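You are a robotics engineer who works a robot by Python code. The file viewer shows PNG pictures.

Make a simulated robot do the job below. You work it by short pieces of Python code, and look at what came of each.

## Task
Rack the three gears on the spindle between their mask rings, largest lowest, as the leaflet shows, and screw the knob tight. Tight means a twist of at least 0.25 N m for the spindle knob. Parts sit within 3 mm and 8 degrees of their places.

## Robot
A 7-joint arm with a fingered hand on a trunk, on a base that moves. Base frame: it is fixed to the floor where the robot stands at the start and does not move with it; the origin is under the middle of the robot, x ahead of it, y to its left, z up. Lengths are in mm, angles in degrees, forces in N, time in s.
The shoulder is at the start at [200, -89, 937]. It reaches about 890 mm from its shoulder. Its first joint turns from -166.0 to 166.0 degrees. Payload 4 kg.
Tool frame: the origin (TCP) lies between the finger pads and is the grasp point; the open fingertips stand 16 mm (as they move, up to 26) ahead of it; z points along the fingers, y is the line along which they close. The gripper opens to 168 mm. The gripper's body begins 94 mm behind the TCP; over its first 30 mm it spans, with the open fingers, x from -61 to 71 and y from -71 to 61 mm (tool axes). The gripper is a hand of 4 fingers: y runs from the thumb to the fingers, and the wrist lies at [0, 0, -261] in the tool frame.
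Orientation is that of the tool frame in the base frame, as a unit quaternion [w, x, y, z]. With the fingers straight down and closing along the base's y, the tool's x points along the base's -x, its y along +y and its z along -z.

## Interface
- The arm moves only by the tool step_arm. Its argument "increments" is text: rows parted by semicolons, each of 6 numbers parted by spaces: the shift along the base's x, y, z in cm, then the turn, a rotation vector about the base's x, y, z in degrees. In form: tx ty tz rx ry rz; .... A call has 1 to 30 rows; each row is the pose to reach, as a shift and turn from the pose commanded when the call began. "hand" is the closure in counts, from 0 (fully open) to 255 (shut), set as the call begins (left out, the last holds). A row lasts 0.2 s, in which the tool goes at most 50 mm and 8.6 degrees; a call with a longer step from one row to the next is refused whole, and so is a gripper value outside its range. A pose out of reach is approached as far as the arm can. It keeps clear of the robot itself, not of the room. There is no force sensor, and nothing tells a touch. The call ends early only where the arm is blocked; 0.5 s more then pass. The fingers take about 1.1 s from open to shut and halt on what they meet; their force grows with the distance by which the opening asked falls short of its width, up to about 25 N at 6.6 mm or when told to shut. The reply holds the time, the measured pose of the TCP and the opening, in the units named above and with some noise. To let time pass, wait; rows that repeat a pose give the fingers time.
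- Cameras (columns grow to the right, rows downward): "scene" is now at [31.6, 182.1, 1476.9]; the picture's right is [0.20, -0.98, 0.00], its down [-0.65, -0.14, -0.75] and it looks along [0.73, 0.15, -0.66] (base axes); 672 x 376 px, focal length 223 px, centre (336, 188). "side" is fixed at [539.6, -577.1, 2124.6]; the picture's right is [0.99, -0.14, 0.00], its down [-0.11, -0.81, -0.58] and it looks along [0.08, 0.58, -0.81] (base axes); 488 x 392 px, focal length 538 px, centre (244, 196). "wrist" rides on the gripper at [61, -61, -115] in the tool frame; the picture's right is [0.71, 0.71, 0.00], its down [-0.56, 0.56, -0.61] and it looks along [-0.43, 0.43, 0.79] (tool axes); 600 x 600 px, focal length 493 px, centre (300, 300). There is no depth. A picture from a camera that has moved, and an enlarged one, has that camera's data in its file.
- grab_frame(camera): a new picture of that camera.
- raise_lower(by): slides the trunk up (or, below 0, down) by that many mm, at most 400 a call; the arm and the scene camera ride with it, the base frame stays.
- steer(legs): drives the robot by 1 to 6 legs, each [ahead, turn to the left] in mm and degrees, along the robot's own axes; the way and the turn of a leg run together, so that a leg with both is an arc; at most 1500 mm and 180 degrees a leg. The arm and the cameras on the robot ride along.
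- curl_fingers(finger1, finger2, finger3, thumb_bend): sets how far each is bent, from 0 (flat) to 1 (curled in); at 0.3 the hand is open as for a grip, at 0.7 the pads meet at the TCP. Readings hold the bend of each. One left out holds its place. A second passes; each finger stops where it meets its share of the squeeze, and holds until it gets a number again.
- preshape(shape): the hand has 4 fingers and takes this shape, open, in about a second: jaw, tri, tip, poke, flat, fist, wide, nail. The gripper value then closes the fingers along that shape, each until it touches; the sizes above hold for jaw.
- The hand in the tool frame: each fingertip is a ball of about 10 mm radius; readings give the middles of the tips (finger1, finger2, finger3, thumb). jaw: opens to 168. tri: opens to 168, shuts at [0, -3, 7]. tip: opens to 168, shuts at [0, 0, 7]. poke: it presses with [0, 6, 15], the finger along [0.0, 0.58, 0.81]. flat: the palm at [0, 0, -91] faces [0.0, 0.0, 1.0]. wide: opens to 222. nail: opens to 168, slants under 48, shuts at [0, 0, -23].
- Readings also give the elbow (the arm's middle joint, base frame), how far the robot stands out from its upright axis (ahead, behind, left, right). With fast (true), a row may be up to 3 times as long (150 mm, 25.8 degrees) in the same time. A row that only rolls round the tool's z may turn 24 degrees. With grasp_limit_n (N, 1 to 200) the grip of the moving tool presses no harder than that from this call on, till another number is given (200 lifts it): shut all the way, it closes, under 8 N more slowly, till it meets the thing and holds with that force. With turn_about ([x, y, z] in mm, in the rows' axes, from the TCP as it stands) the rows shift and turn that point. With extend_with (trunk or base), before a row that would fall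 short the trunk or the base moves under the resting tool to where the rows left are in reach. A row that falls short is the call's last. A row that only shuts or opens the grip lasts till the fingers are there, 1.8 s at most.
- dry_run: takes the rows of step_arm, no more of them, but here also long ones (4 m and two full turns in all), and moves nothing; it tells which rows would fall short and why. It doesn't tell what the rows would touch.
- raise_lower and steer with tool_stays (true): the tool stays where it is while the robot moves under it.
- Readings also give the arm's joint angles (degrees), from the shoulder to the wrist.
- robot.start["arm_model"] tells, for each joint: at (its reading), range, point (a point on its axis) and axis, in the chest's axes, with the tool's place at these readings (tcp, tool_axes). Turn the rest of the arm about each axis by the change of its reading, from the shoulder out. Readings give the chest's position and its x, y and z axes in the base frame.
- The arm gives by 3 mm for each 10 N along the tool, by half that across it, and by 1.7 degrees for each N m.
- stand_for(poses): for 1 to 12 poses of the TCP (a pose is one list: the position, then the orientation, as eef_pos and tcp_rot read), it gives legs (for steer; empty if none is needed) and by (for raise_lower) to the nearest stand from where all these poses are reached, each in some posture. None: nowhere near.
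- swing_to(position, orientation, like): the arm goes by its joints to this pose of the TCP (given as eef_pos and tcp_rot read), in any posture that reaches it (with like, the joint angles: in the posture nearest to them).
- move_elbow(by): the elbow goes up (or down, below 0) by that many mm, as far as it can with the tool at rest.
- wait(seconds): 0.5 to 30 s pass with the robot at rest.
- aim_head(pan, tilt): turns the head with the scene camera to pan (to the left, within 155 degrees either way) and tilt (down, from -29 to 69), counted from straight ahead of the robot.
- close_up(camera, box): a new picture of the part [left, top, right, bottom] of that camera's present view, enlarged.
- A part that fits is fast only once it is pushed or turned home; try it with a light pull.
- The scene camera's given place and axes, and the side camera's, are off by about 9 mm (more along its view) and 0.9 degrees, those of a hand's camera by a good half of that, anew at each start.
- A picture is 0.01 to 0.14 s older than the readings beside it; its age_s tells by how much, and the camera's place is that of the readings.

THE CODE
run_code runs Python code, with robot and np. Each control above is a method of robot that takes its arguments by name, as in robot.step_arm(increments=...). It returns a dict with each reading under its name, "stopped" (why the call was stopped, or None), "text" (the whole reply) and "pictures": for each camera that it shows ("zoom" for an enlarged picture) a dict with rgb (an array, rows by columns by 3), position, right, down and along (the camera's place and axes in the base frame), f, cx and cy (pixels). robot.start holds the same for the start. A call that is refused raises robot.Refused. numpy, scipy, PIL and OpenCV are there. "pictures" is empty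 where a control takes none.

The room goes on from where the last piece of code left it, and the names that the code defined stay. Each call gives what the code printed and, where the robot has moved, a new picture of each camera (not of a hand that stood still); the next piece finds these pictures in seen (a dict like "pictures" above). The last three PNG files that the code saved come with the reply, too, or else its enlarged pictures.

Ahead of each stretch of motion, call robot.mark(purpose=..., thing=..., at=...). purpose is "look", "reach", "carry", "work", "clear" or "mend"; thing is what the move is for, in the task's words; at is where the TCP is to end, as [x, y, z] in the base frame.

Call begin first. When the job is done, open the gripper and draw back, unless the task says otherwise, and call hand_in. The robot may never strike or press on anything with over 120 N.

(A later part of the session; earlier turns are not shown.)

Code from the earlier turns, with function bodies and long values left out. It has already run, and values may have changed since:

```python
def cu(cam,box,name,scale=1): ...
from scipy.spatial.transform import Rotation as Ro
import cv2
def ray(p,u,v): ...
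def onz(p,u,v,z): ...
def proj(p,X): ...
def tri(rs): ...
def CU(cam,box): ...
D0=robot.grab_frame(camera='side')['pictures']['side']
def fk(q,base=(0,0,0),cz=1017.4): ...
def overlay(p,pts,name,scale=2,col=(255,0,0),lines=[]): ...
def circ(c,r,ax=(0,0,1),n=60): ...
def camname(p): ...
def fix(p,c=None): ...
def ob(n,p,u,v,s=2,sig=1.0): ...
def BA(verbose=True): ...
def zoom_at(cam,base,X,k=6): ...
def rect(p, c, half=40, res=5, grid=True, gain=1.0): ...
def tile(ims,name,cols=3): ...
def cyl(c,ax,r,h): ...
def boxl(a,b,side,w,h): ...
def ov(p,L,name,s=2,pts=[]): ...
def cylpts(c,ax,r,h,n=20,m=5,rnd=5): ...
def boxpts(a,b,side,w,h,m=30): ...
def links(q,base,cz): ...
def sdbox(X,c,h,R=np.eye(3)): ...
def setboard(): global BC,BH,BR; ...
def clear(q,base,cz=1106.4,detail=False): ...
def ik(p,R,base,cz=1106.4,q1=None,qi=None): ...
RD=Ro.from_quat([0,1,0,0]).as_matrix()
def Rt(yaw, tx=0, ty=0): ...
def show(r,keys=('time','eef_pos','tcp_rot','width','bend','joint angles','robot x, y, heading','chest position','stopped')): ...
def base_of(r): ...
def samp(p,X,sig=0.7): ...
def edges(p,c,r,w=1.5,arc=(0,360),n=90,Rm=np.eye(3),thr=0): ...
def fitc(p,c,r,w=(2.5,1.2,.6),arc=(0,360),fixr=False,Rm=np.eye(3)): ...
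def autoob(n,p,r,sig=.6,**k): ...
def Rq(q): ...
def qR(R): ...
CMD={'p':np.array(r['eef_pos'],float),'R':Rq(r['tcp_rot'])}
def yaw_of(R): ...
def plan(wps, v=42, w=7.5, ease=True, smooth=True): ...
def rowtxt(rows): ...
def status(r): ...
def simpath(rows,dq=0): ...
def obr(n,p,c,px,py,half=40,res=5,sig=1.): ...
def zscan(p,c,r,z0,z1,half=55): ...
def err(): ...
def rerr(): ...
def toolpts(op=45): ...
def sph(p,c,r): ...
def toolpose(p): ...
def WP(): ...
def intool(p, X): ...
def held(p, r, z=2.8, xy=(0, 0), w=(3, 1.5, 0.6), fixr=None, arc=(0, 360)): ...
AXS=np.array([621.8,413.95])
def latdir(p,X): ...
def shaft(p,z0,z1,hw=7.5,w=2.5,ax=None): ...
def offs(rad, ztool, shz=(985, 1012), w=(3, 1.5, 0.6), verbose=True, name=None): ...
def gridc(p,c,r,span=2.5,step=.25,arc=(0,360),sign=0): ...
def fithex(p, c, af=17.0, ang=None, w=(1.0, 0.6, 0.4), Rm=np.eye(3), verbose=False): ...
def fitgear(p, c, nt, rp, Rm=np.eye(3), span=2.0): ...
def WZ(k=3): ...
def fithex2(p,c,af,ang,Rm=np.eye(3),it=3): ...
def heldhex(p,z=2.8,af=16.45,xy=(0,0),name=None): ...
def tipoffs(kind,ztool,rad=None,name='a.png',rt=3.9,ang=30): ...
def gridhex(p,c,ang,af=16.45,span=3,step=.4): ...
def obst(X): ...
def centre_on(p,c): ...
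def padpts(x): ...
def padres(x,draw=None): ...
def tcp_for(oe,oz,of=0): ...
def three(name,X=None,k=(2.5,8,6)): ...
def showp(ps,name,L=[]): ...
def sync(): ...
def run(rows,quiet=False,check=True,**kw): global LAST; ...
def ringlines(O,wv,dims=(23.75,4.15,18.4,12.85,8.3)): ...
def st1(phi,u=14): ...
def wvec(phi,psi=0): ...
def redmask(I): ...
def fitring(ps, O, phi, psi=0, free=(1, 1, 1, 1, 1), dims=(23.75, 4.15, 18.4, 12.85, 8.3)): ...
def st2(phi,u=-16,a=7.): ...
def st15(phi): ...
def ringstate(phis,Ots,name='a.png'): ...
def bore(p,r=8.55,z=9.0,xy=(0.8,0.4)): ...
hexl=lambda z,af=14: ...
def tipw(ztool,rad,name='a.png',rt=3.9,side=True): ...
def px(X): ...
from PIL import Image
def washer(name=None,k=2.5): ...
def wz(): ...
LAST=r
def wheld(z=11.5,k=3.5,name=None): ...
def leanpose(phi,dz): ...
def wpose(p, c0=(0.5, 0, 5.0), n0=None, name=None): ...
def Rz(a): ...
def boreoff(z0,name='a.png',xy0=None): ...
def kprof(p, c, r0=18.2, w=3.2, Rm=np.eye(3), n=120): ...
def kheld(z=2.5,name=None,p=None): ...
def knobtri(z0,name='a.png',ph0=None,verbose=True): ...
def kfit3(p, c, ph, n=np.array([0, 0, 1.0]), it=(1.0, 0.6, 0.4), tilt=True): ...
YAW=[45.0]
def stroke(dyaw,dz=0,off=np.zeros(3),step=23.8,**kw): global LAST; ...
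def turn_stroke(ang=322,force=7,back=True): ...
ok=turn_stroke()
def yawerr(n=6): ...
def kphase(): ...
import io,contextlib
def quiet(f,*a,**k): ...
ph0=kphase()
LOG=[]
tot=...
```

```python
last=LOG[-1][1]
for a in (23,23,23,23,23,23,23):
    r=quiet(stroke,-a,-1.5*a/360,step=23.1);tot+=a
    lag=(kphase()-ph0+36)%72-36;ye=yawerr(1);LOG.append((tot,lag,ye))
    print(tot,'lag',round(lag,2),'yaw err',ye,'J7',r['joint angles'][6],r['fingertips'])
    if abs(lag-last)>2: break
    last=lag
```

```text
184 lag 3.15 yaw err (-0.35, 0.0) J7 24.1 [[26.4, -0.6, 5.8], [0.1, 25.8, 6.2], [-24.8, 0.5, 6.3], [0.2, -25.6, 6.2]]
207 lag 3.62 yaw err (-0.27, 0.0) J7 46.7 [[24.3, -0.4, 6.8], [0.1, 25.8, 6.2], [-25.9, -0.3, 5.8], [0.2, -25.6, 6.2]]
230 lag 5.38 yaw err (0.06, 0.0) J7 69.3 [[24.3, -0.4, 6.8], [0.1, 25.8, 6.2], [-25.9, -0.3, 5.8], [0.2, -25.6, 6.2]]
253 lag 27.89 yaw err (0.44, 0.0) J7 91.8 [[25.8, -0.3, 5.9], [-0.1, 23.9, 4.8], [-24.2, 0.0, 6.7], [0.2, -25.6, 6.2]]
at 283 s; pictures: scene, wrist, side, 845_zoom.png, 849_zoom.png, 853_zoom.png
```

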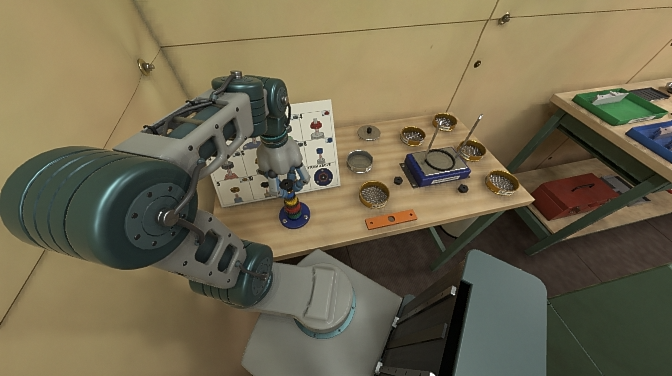

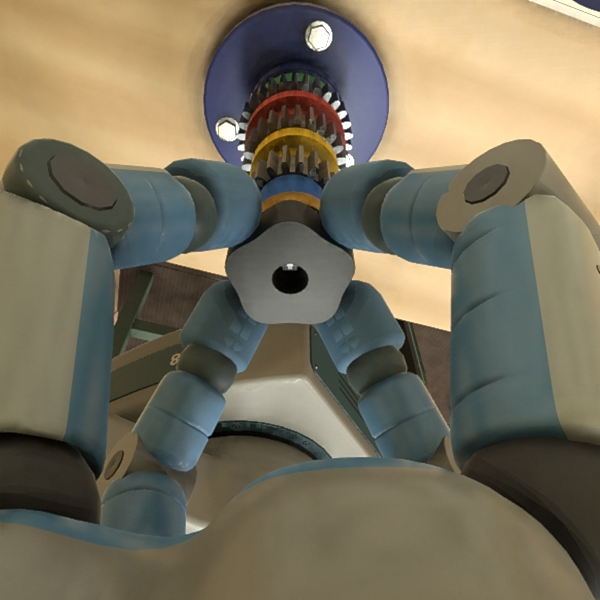

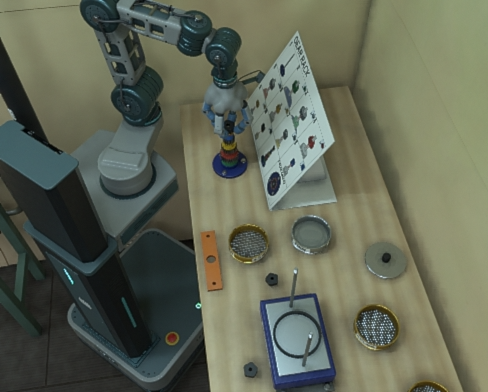

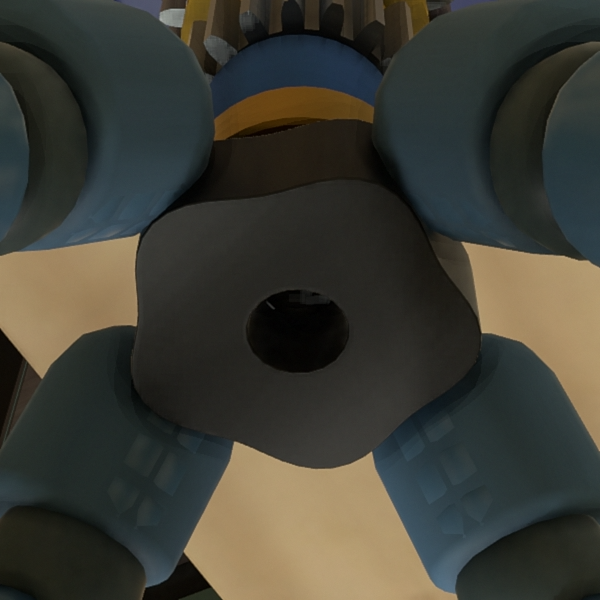

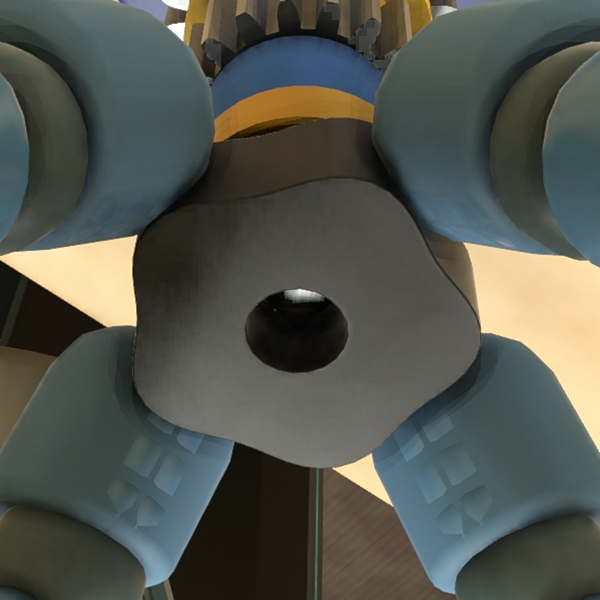

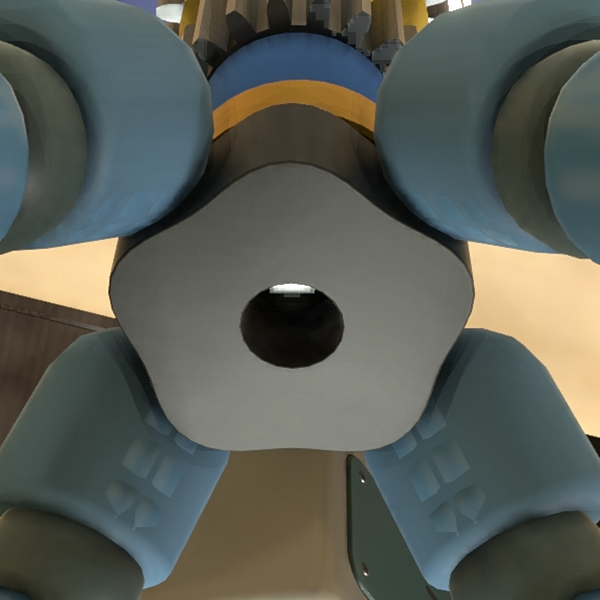

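```python
phA=kphase()+YAW[0]
r=quiet(stroke,-12,0,step=6,hand=255,grasp_limit_n=20);tot+=12
phB=kphase()+YAW[0];print('knob turned',round((phB-phA+36)%72-36,2),'yaw err',yawerr(1),r['joint angles'],r['fingertips'],r['eef_pos'])
Wt=WP();Jt=r['joint angles']
```

```text
knob turned -0.44 yaw err (0.81, 0.0) [-22.1, 94.6, -13.9, 122.0, 0.0, 72.0, 103.4] [[22.9, 0.1, 5.6], [0.3, 25.3, 6.3], [-25.6, -0.2, 6.8], [0.2, -25.6, 6.2]] [622.4, 413.2, 1048.9]
at 284 s; pictures: scene, wrist, side, 856_zoom.png, 859_zoom.png
```

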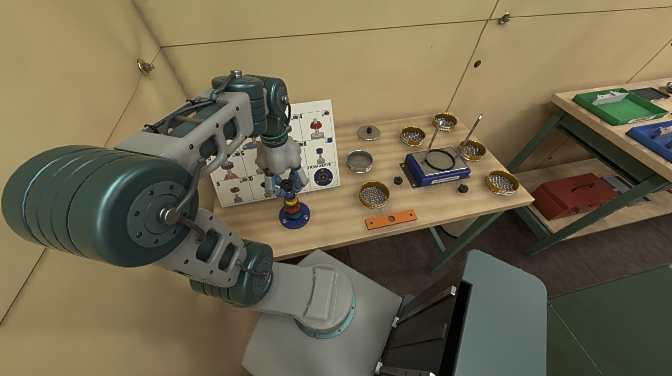

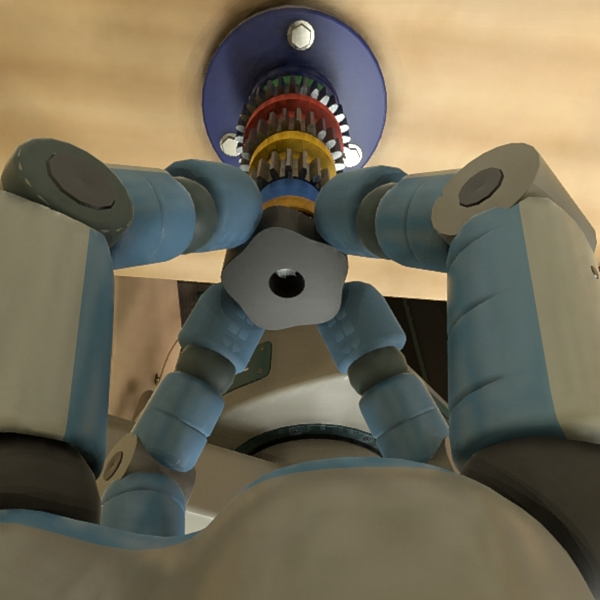

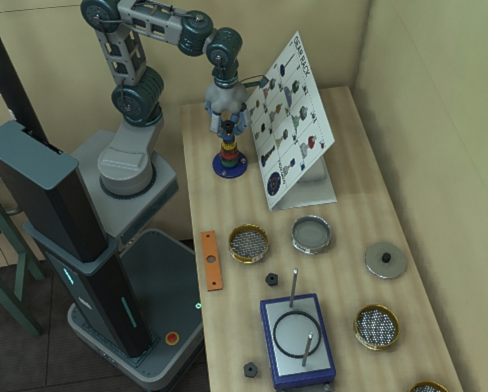

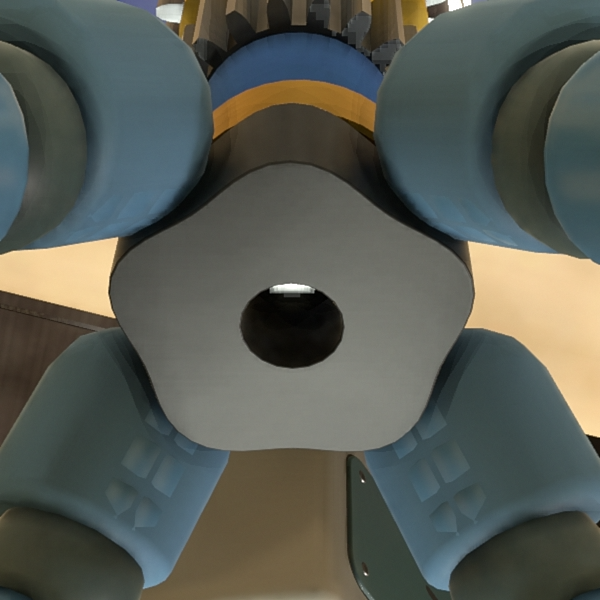

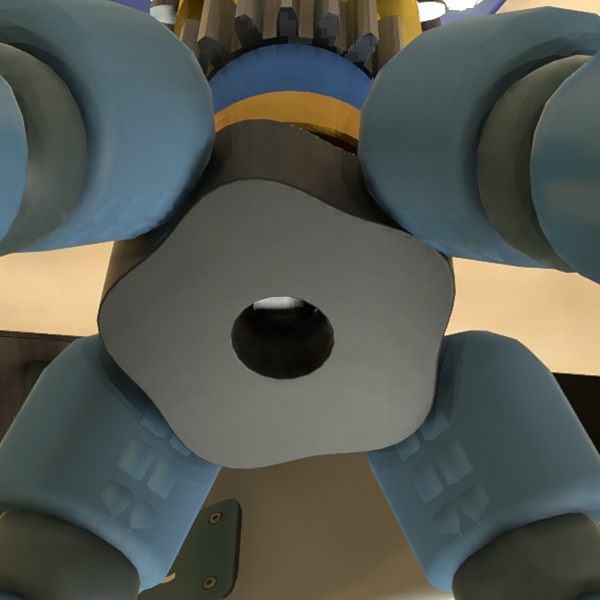

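```python
robot.mark(purpose='clear',thing='spindle knob',at=[600,430,1150])
r=run([(CMD['p'],CMD['R'])],hand=140)
ye=yawerr(1);phC=kphase()+YAW[0]
print('yaw err',ye,'J7',Jt[6],'->',r['joint angles'][6],'knob angle change',round((phC+ye[0]-phB-0.81+36)%72-36,2))
```

```text
t 285.3 pos [621.6, 415.2, 1049.2] err [ 0.    0.8  -0.12] roterr [ 0.11 -0.04 -0.24] w 75.3 bend [0.52, 0.52, 0.52, 0.52] q [-22.2, 94.7, -14.1, 122.1, -0.2, 72.0, 104.8] cz 1101.6 
 tips [[47.8, 0.3, 6.8], [0.5, 46.7, 5.2], [-47.7, 0.4, 5.5], [-0.2, -47.4, 7.3]] [(14.8, (6, 'spindle')), (104.2, (1, 'left')), (105.8, (2, 'left'))]
yaw err (-0.35, 0.0) J7 103.4 -> 104.8 knob angle change 0.16
at 285 s; pictures: scene, wrist, side, 866_zoom.png
```

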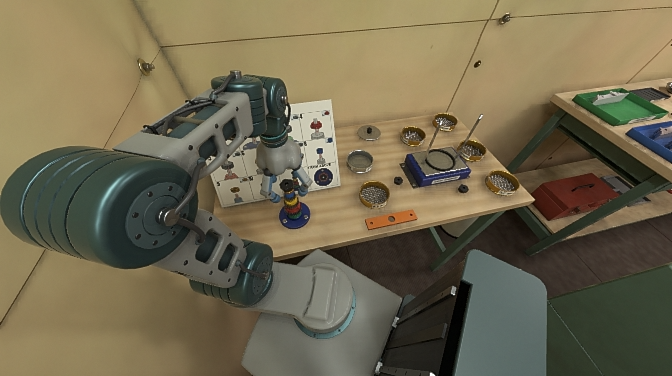

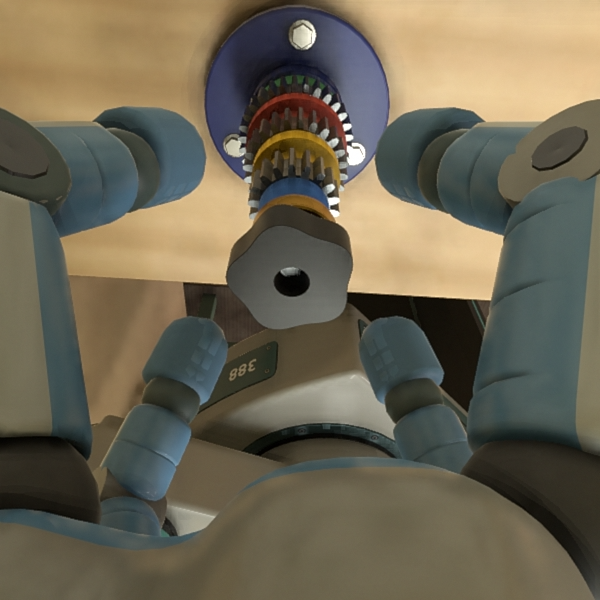

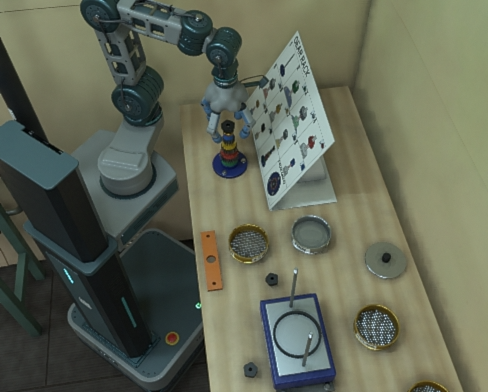

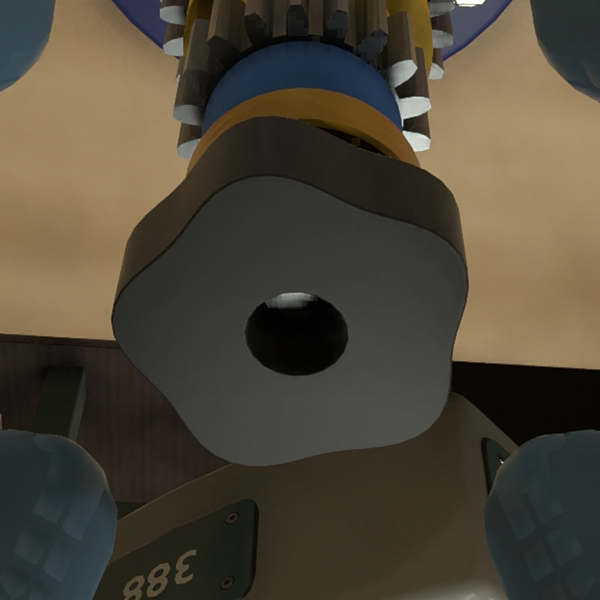

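```python
robot.mark(purpose='clear',thing='spindle knob',at=[621.6,414.4,1165])
R_=CMD['R'].copy();P=CMD['p'].copy()
rows=plan([(P+[0,0,116],R_)],v=32)
r=run(rows,hand=0)
kc=knobtri(1050,name='c.png')
S=robot.grab_frame(camera='scene')['pictures']['scene'];X=np.array([*AXS,970])
pa=zoom_at('side',D0,X,5);pb=zoom_at('scene',S,X,5.5);W=WP();pc=zoom_at('wrist',W,np.array([*AXS,990]),2.5)
showp([pa,pb,pc],'a.png')
```

```text
t 286.7 pos [621.6, 413.1, 1166.3] err [ 0.   -1.3   0.98] roterr [ 0.07 -0.15 -0.24] w 166.8 bend [0.3, 0.3, 0.3, 0.29] q [-17.2, 89.7, -16.9, 101.3, 0.5, 95.5, 103.9] cz 1101.6 
 tips [[94.4, 0.3, 6.7], [-0.3, 92.5, 7.0], [-92.6, 0.1, 6.9], [-0.4, -93.0, 6.8]] [(106.1, (2, 'left')), (110.1, (1, 'left')), (111.1, (6, 'spindle'))]
scene [ 621.91  414.02 1050.  ] 5.34 0.04 90
side [ 621.98  414.4  1050.  ] 5.32 0.09 90
centre (array([ 621.69,  413.9 , 1050.05]), [0.1, 0.1]) offset [-0.11 -0.05]
at 287 s; pictures: scene, wrist, side, c.png, a.png
```

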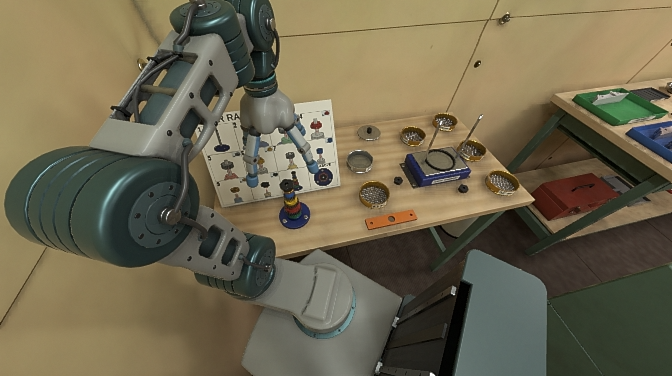

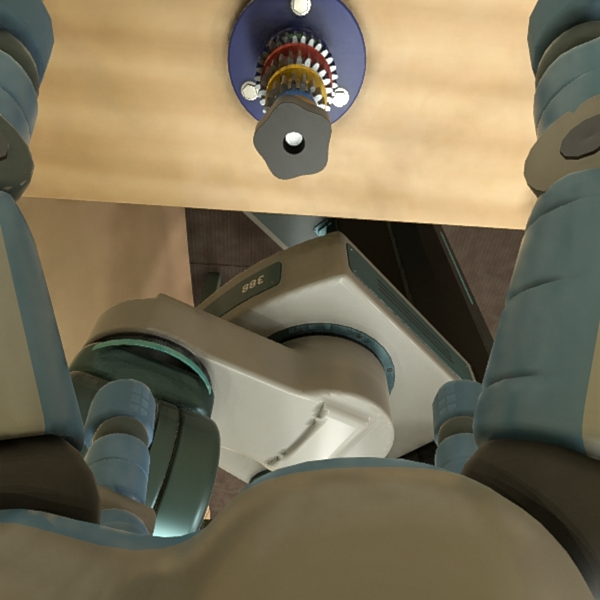

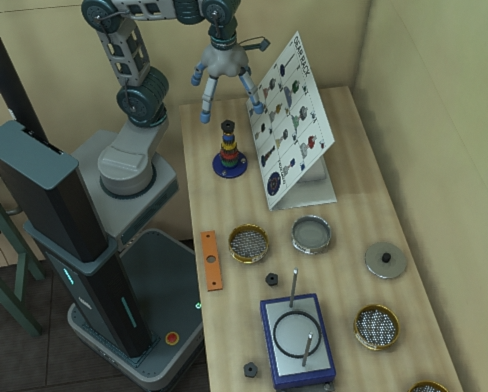

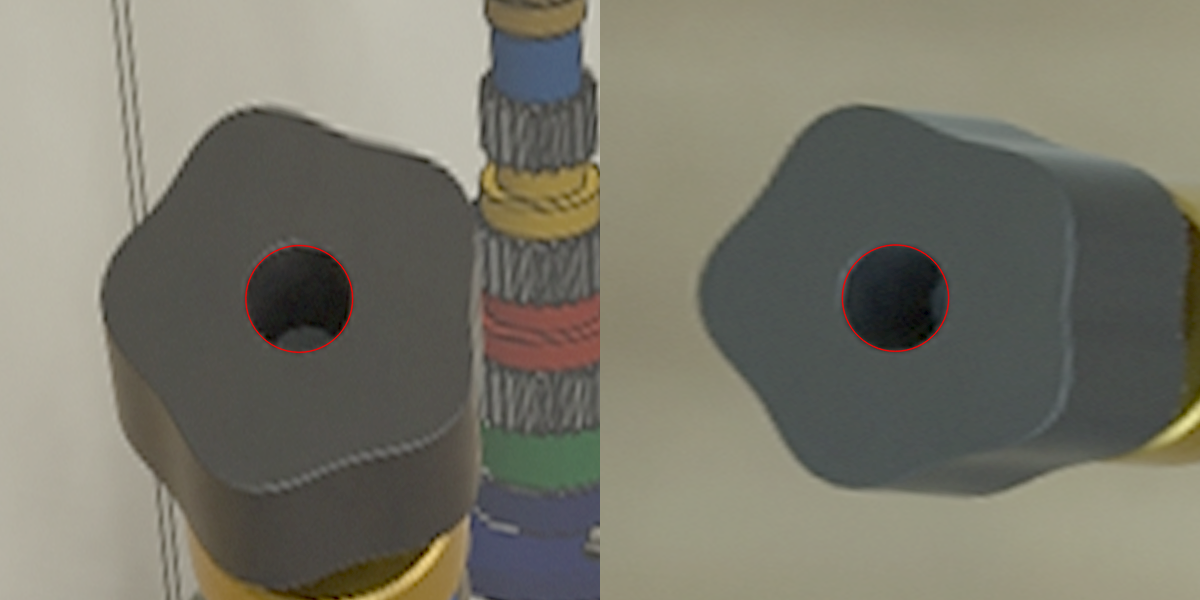

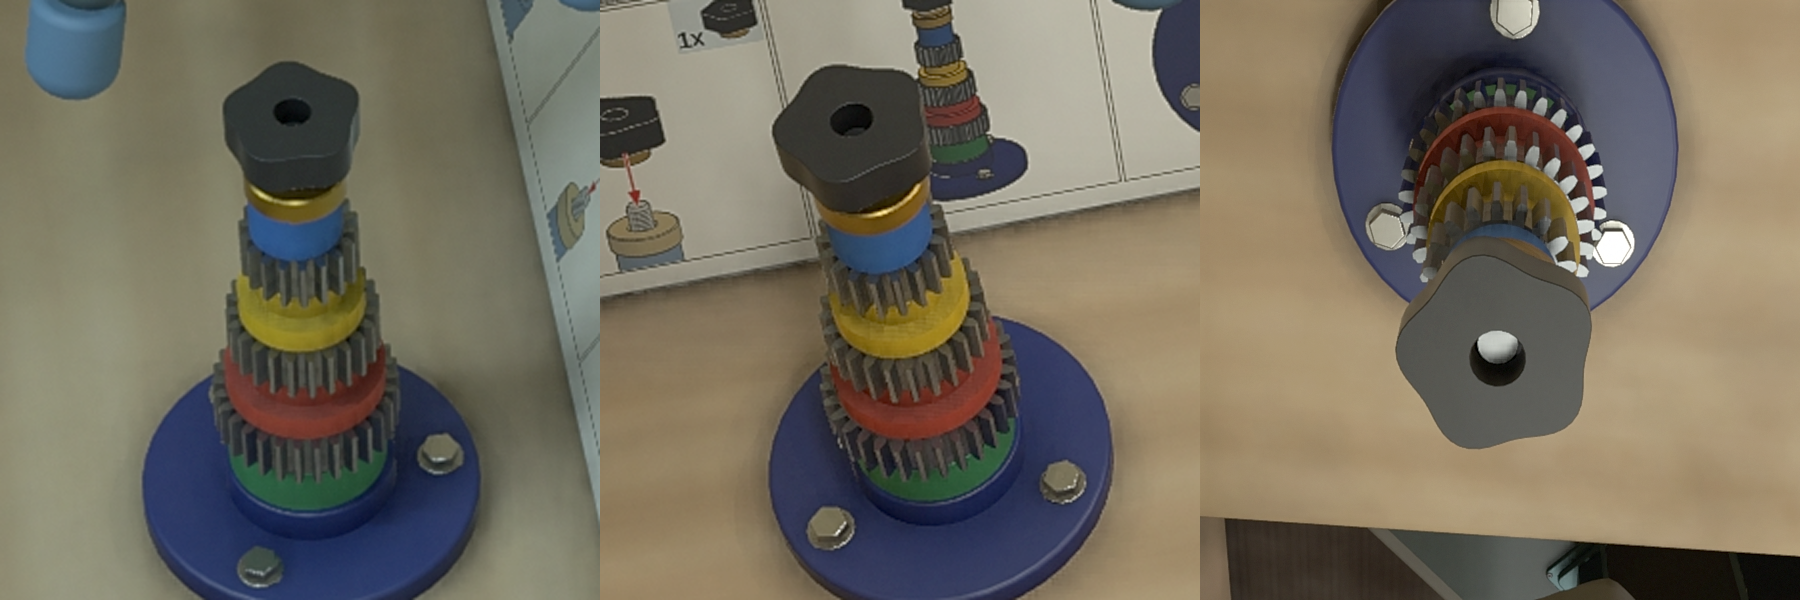

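```python
Dn=robot.grab_frame(camera='side')['pictures']['side'];A0=np.asarray(robot.start['pictures']['side']['rgb']).astype(np.uint8);A1=np.asarray(Dn['rgb']).astype(np.uint8)
df=np.clip(np.abs(A0.astype(int)-A1.astype(int))*3,0,255).astype(np.uint8)
tile([cv2.resize(x[:,150:],None,fx=2,fy=2,interpolation=cv2.INTER_CUBIC) for x in (A0,A1,df)],'a.png')
pl=CU('scene',[188,95,348,215])
Image.fromarray(cv2.resize(np.asarray(pl['rgb']).astype(np.uint8),None,fx=2,fy=2,interpolation=cv2.INTER_CUBIC)).save('b.png')
```

```text
at 287 s; pictures: b.png
```

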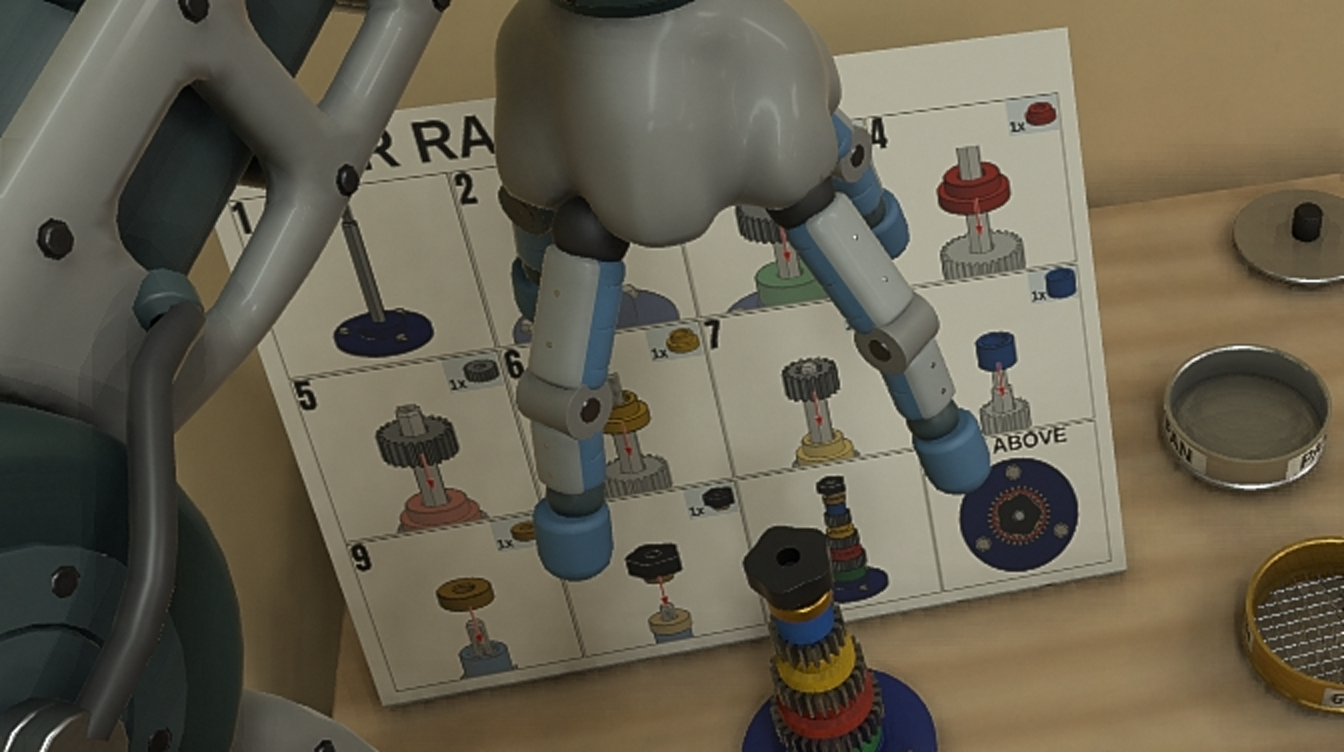

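View /workdir/runs/start0/a.png

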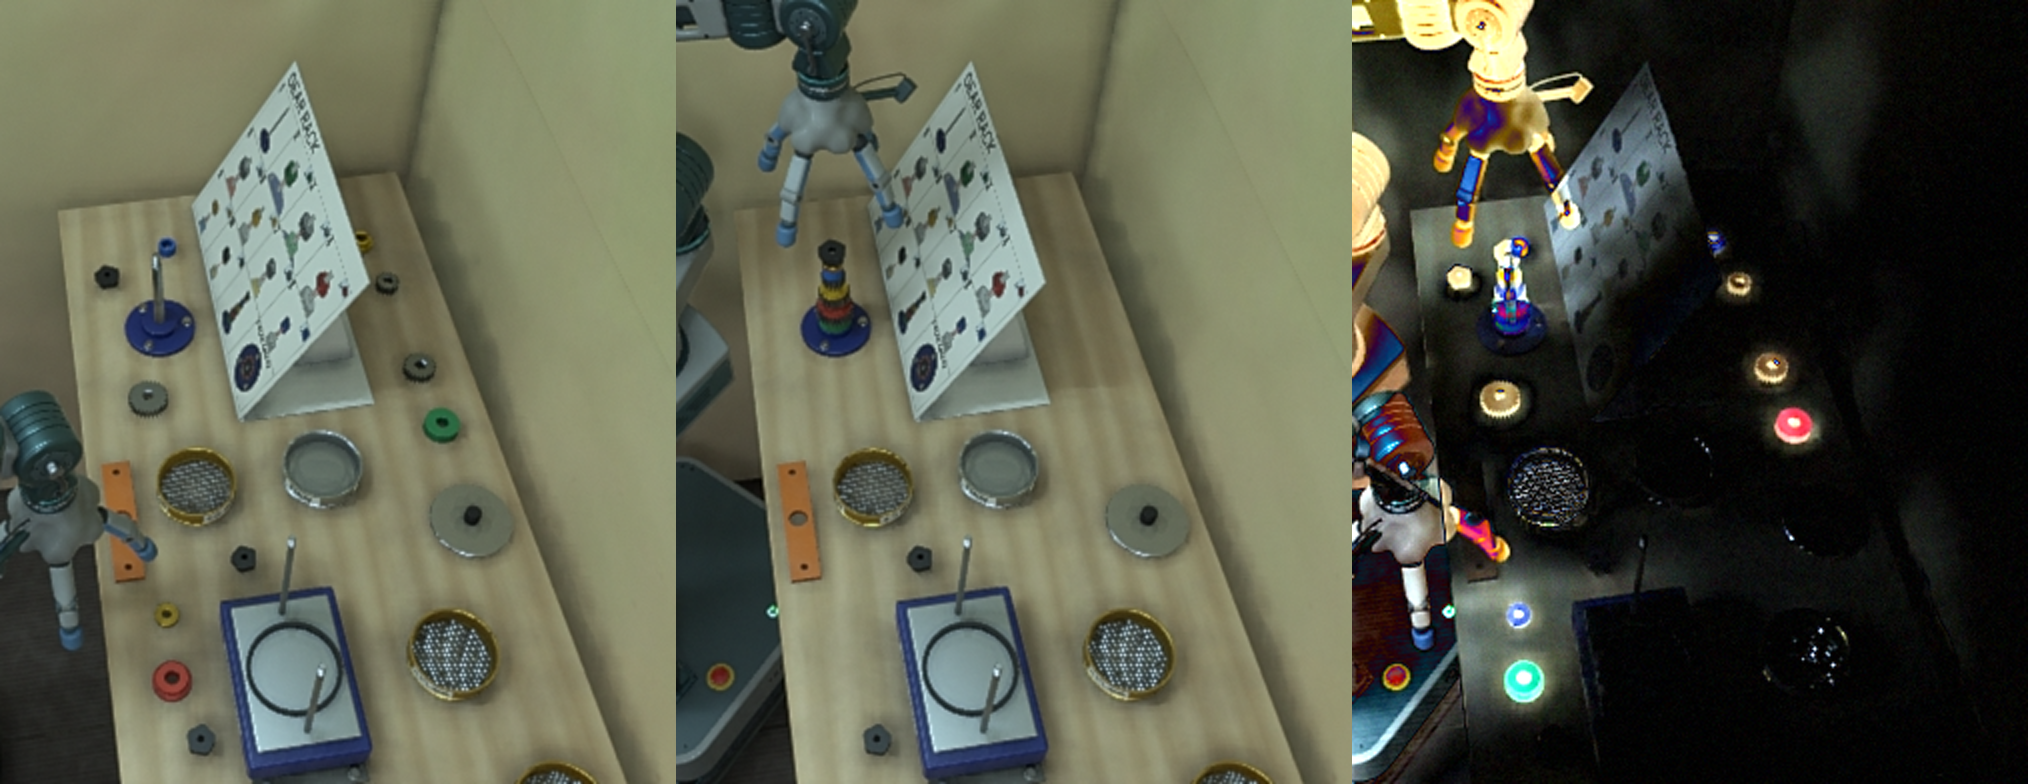

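Request:
hand_in()

```text
Handed in.
```

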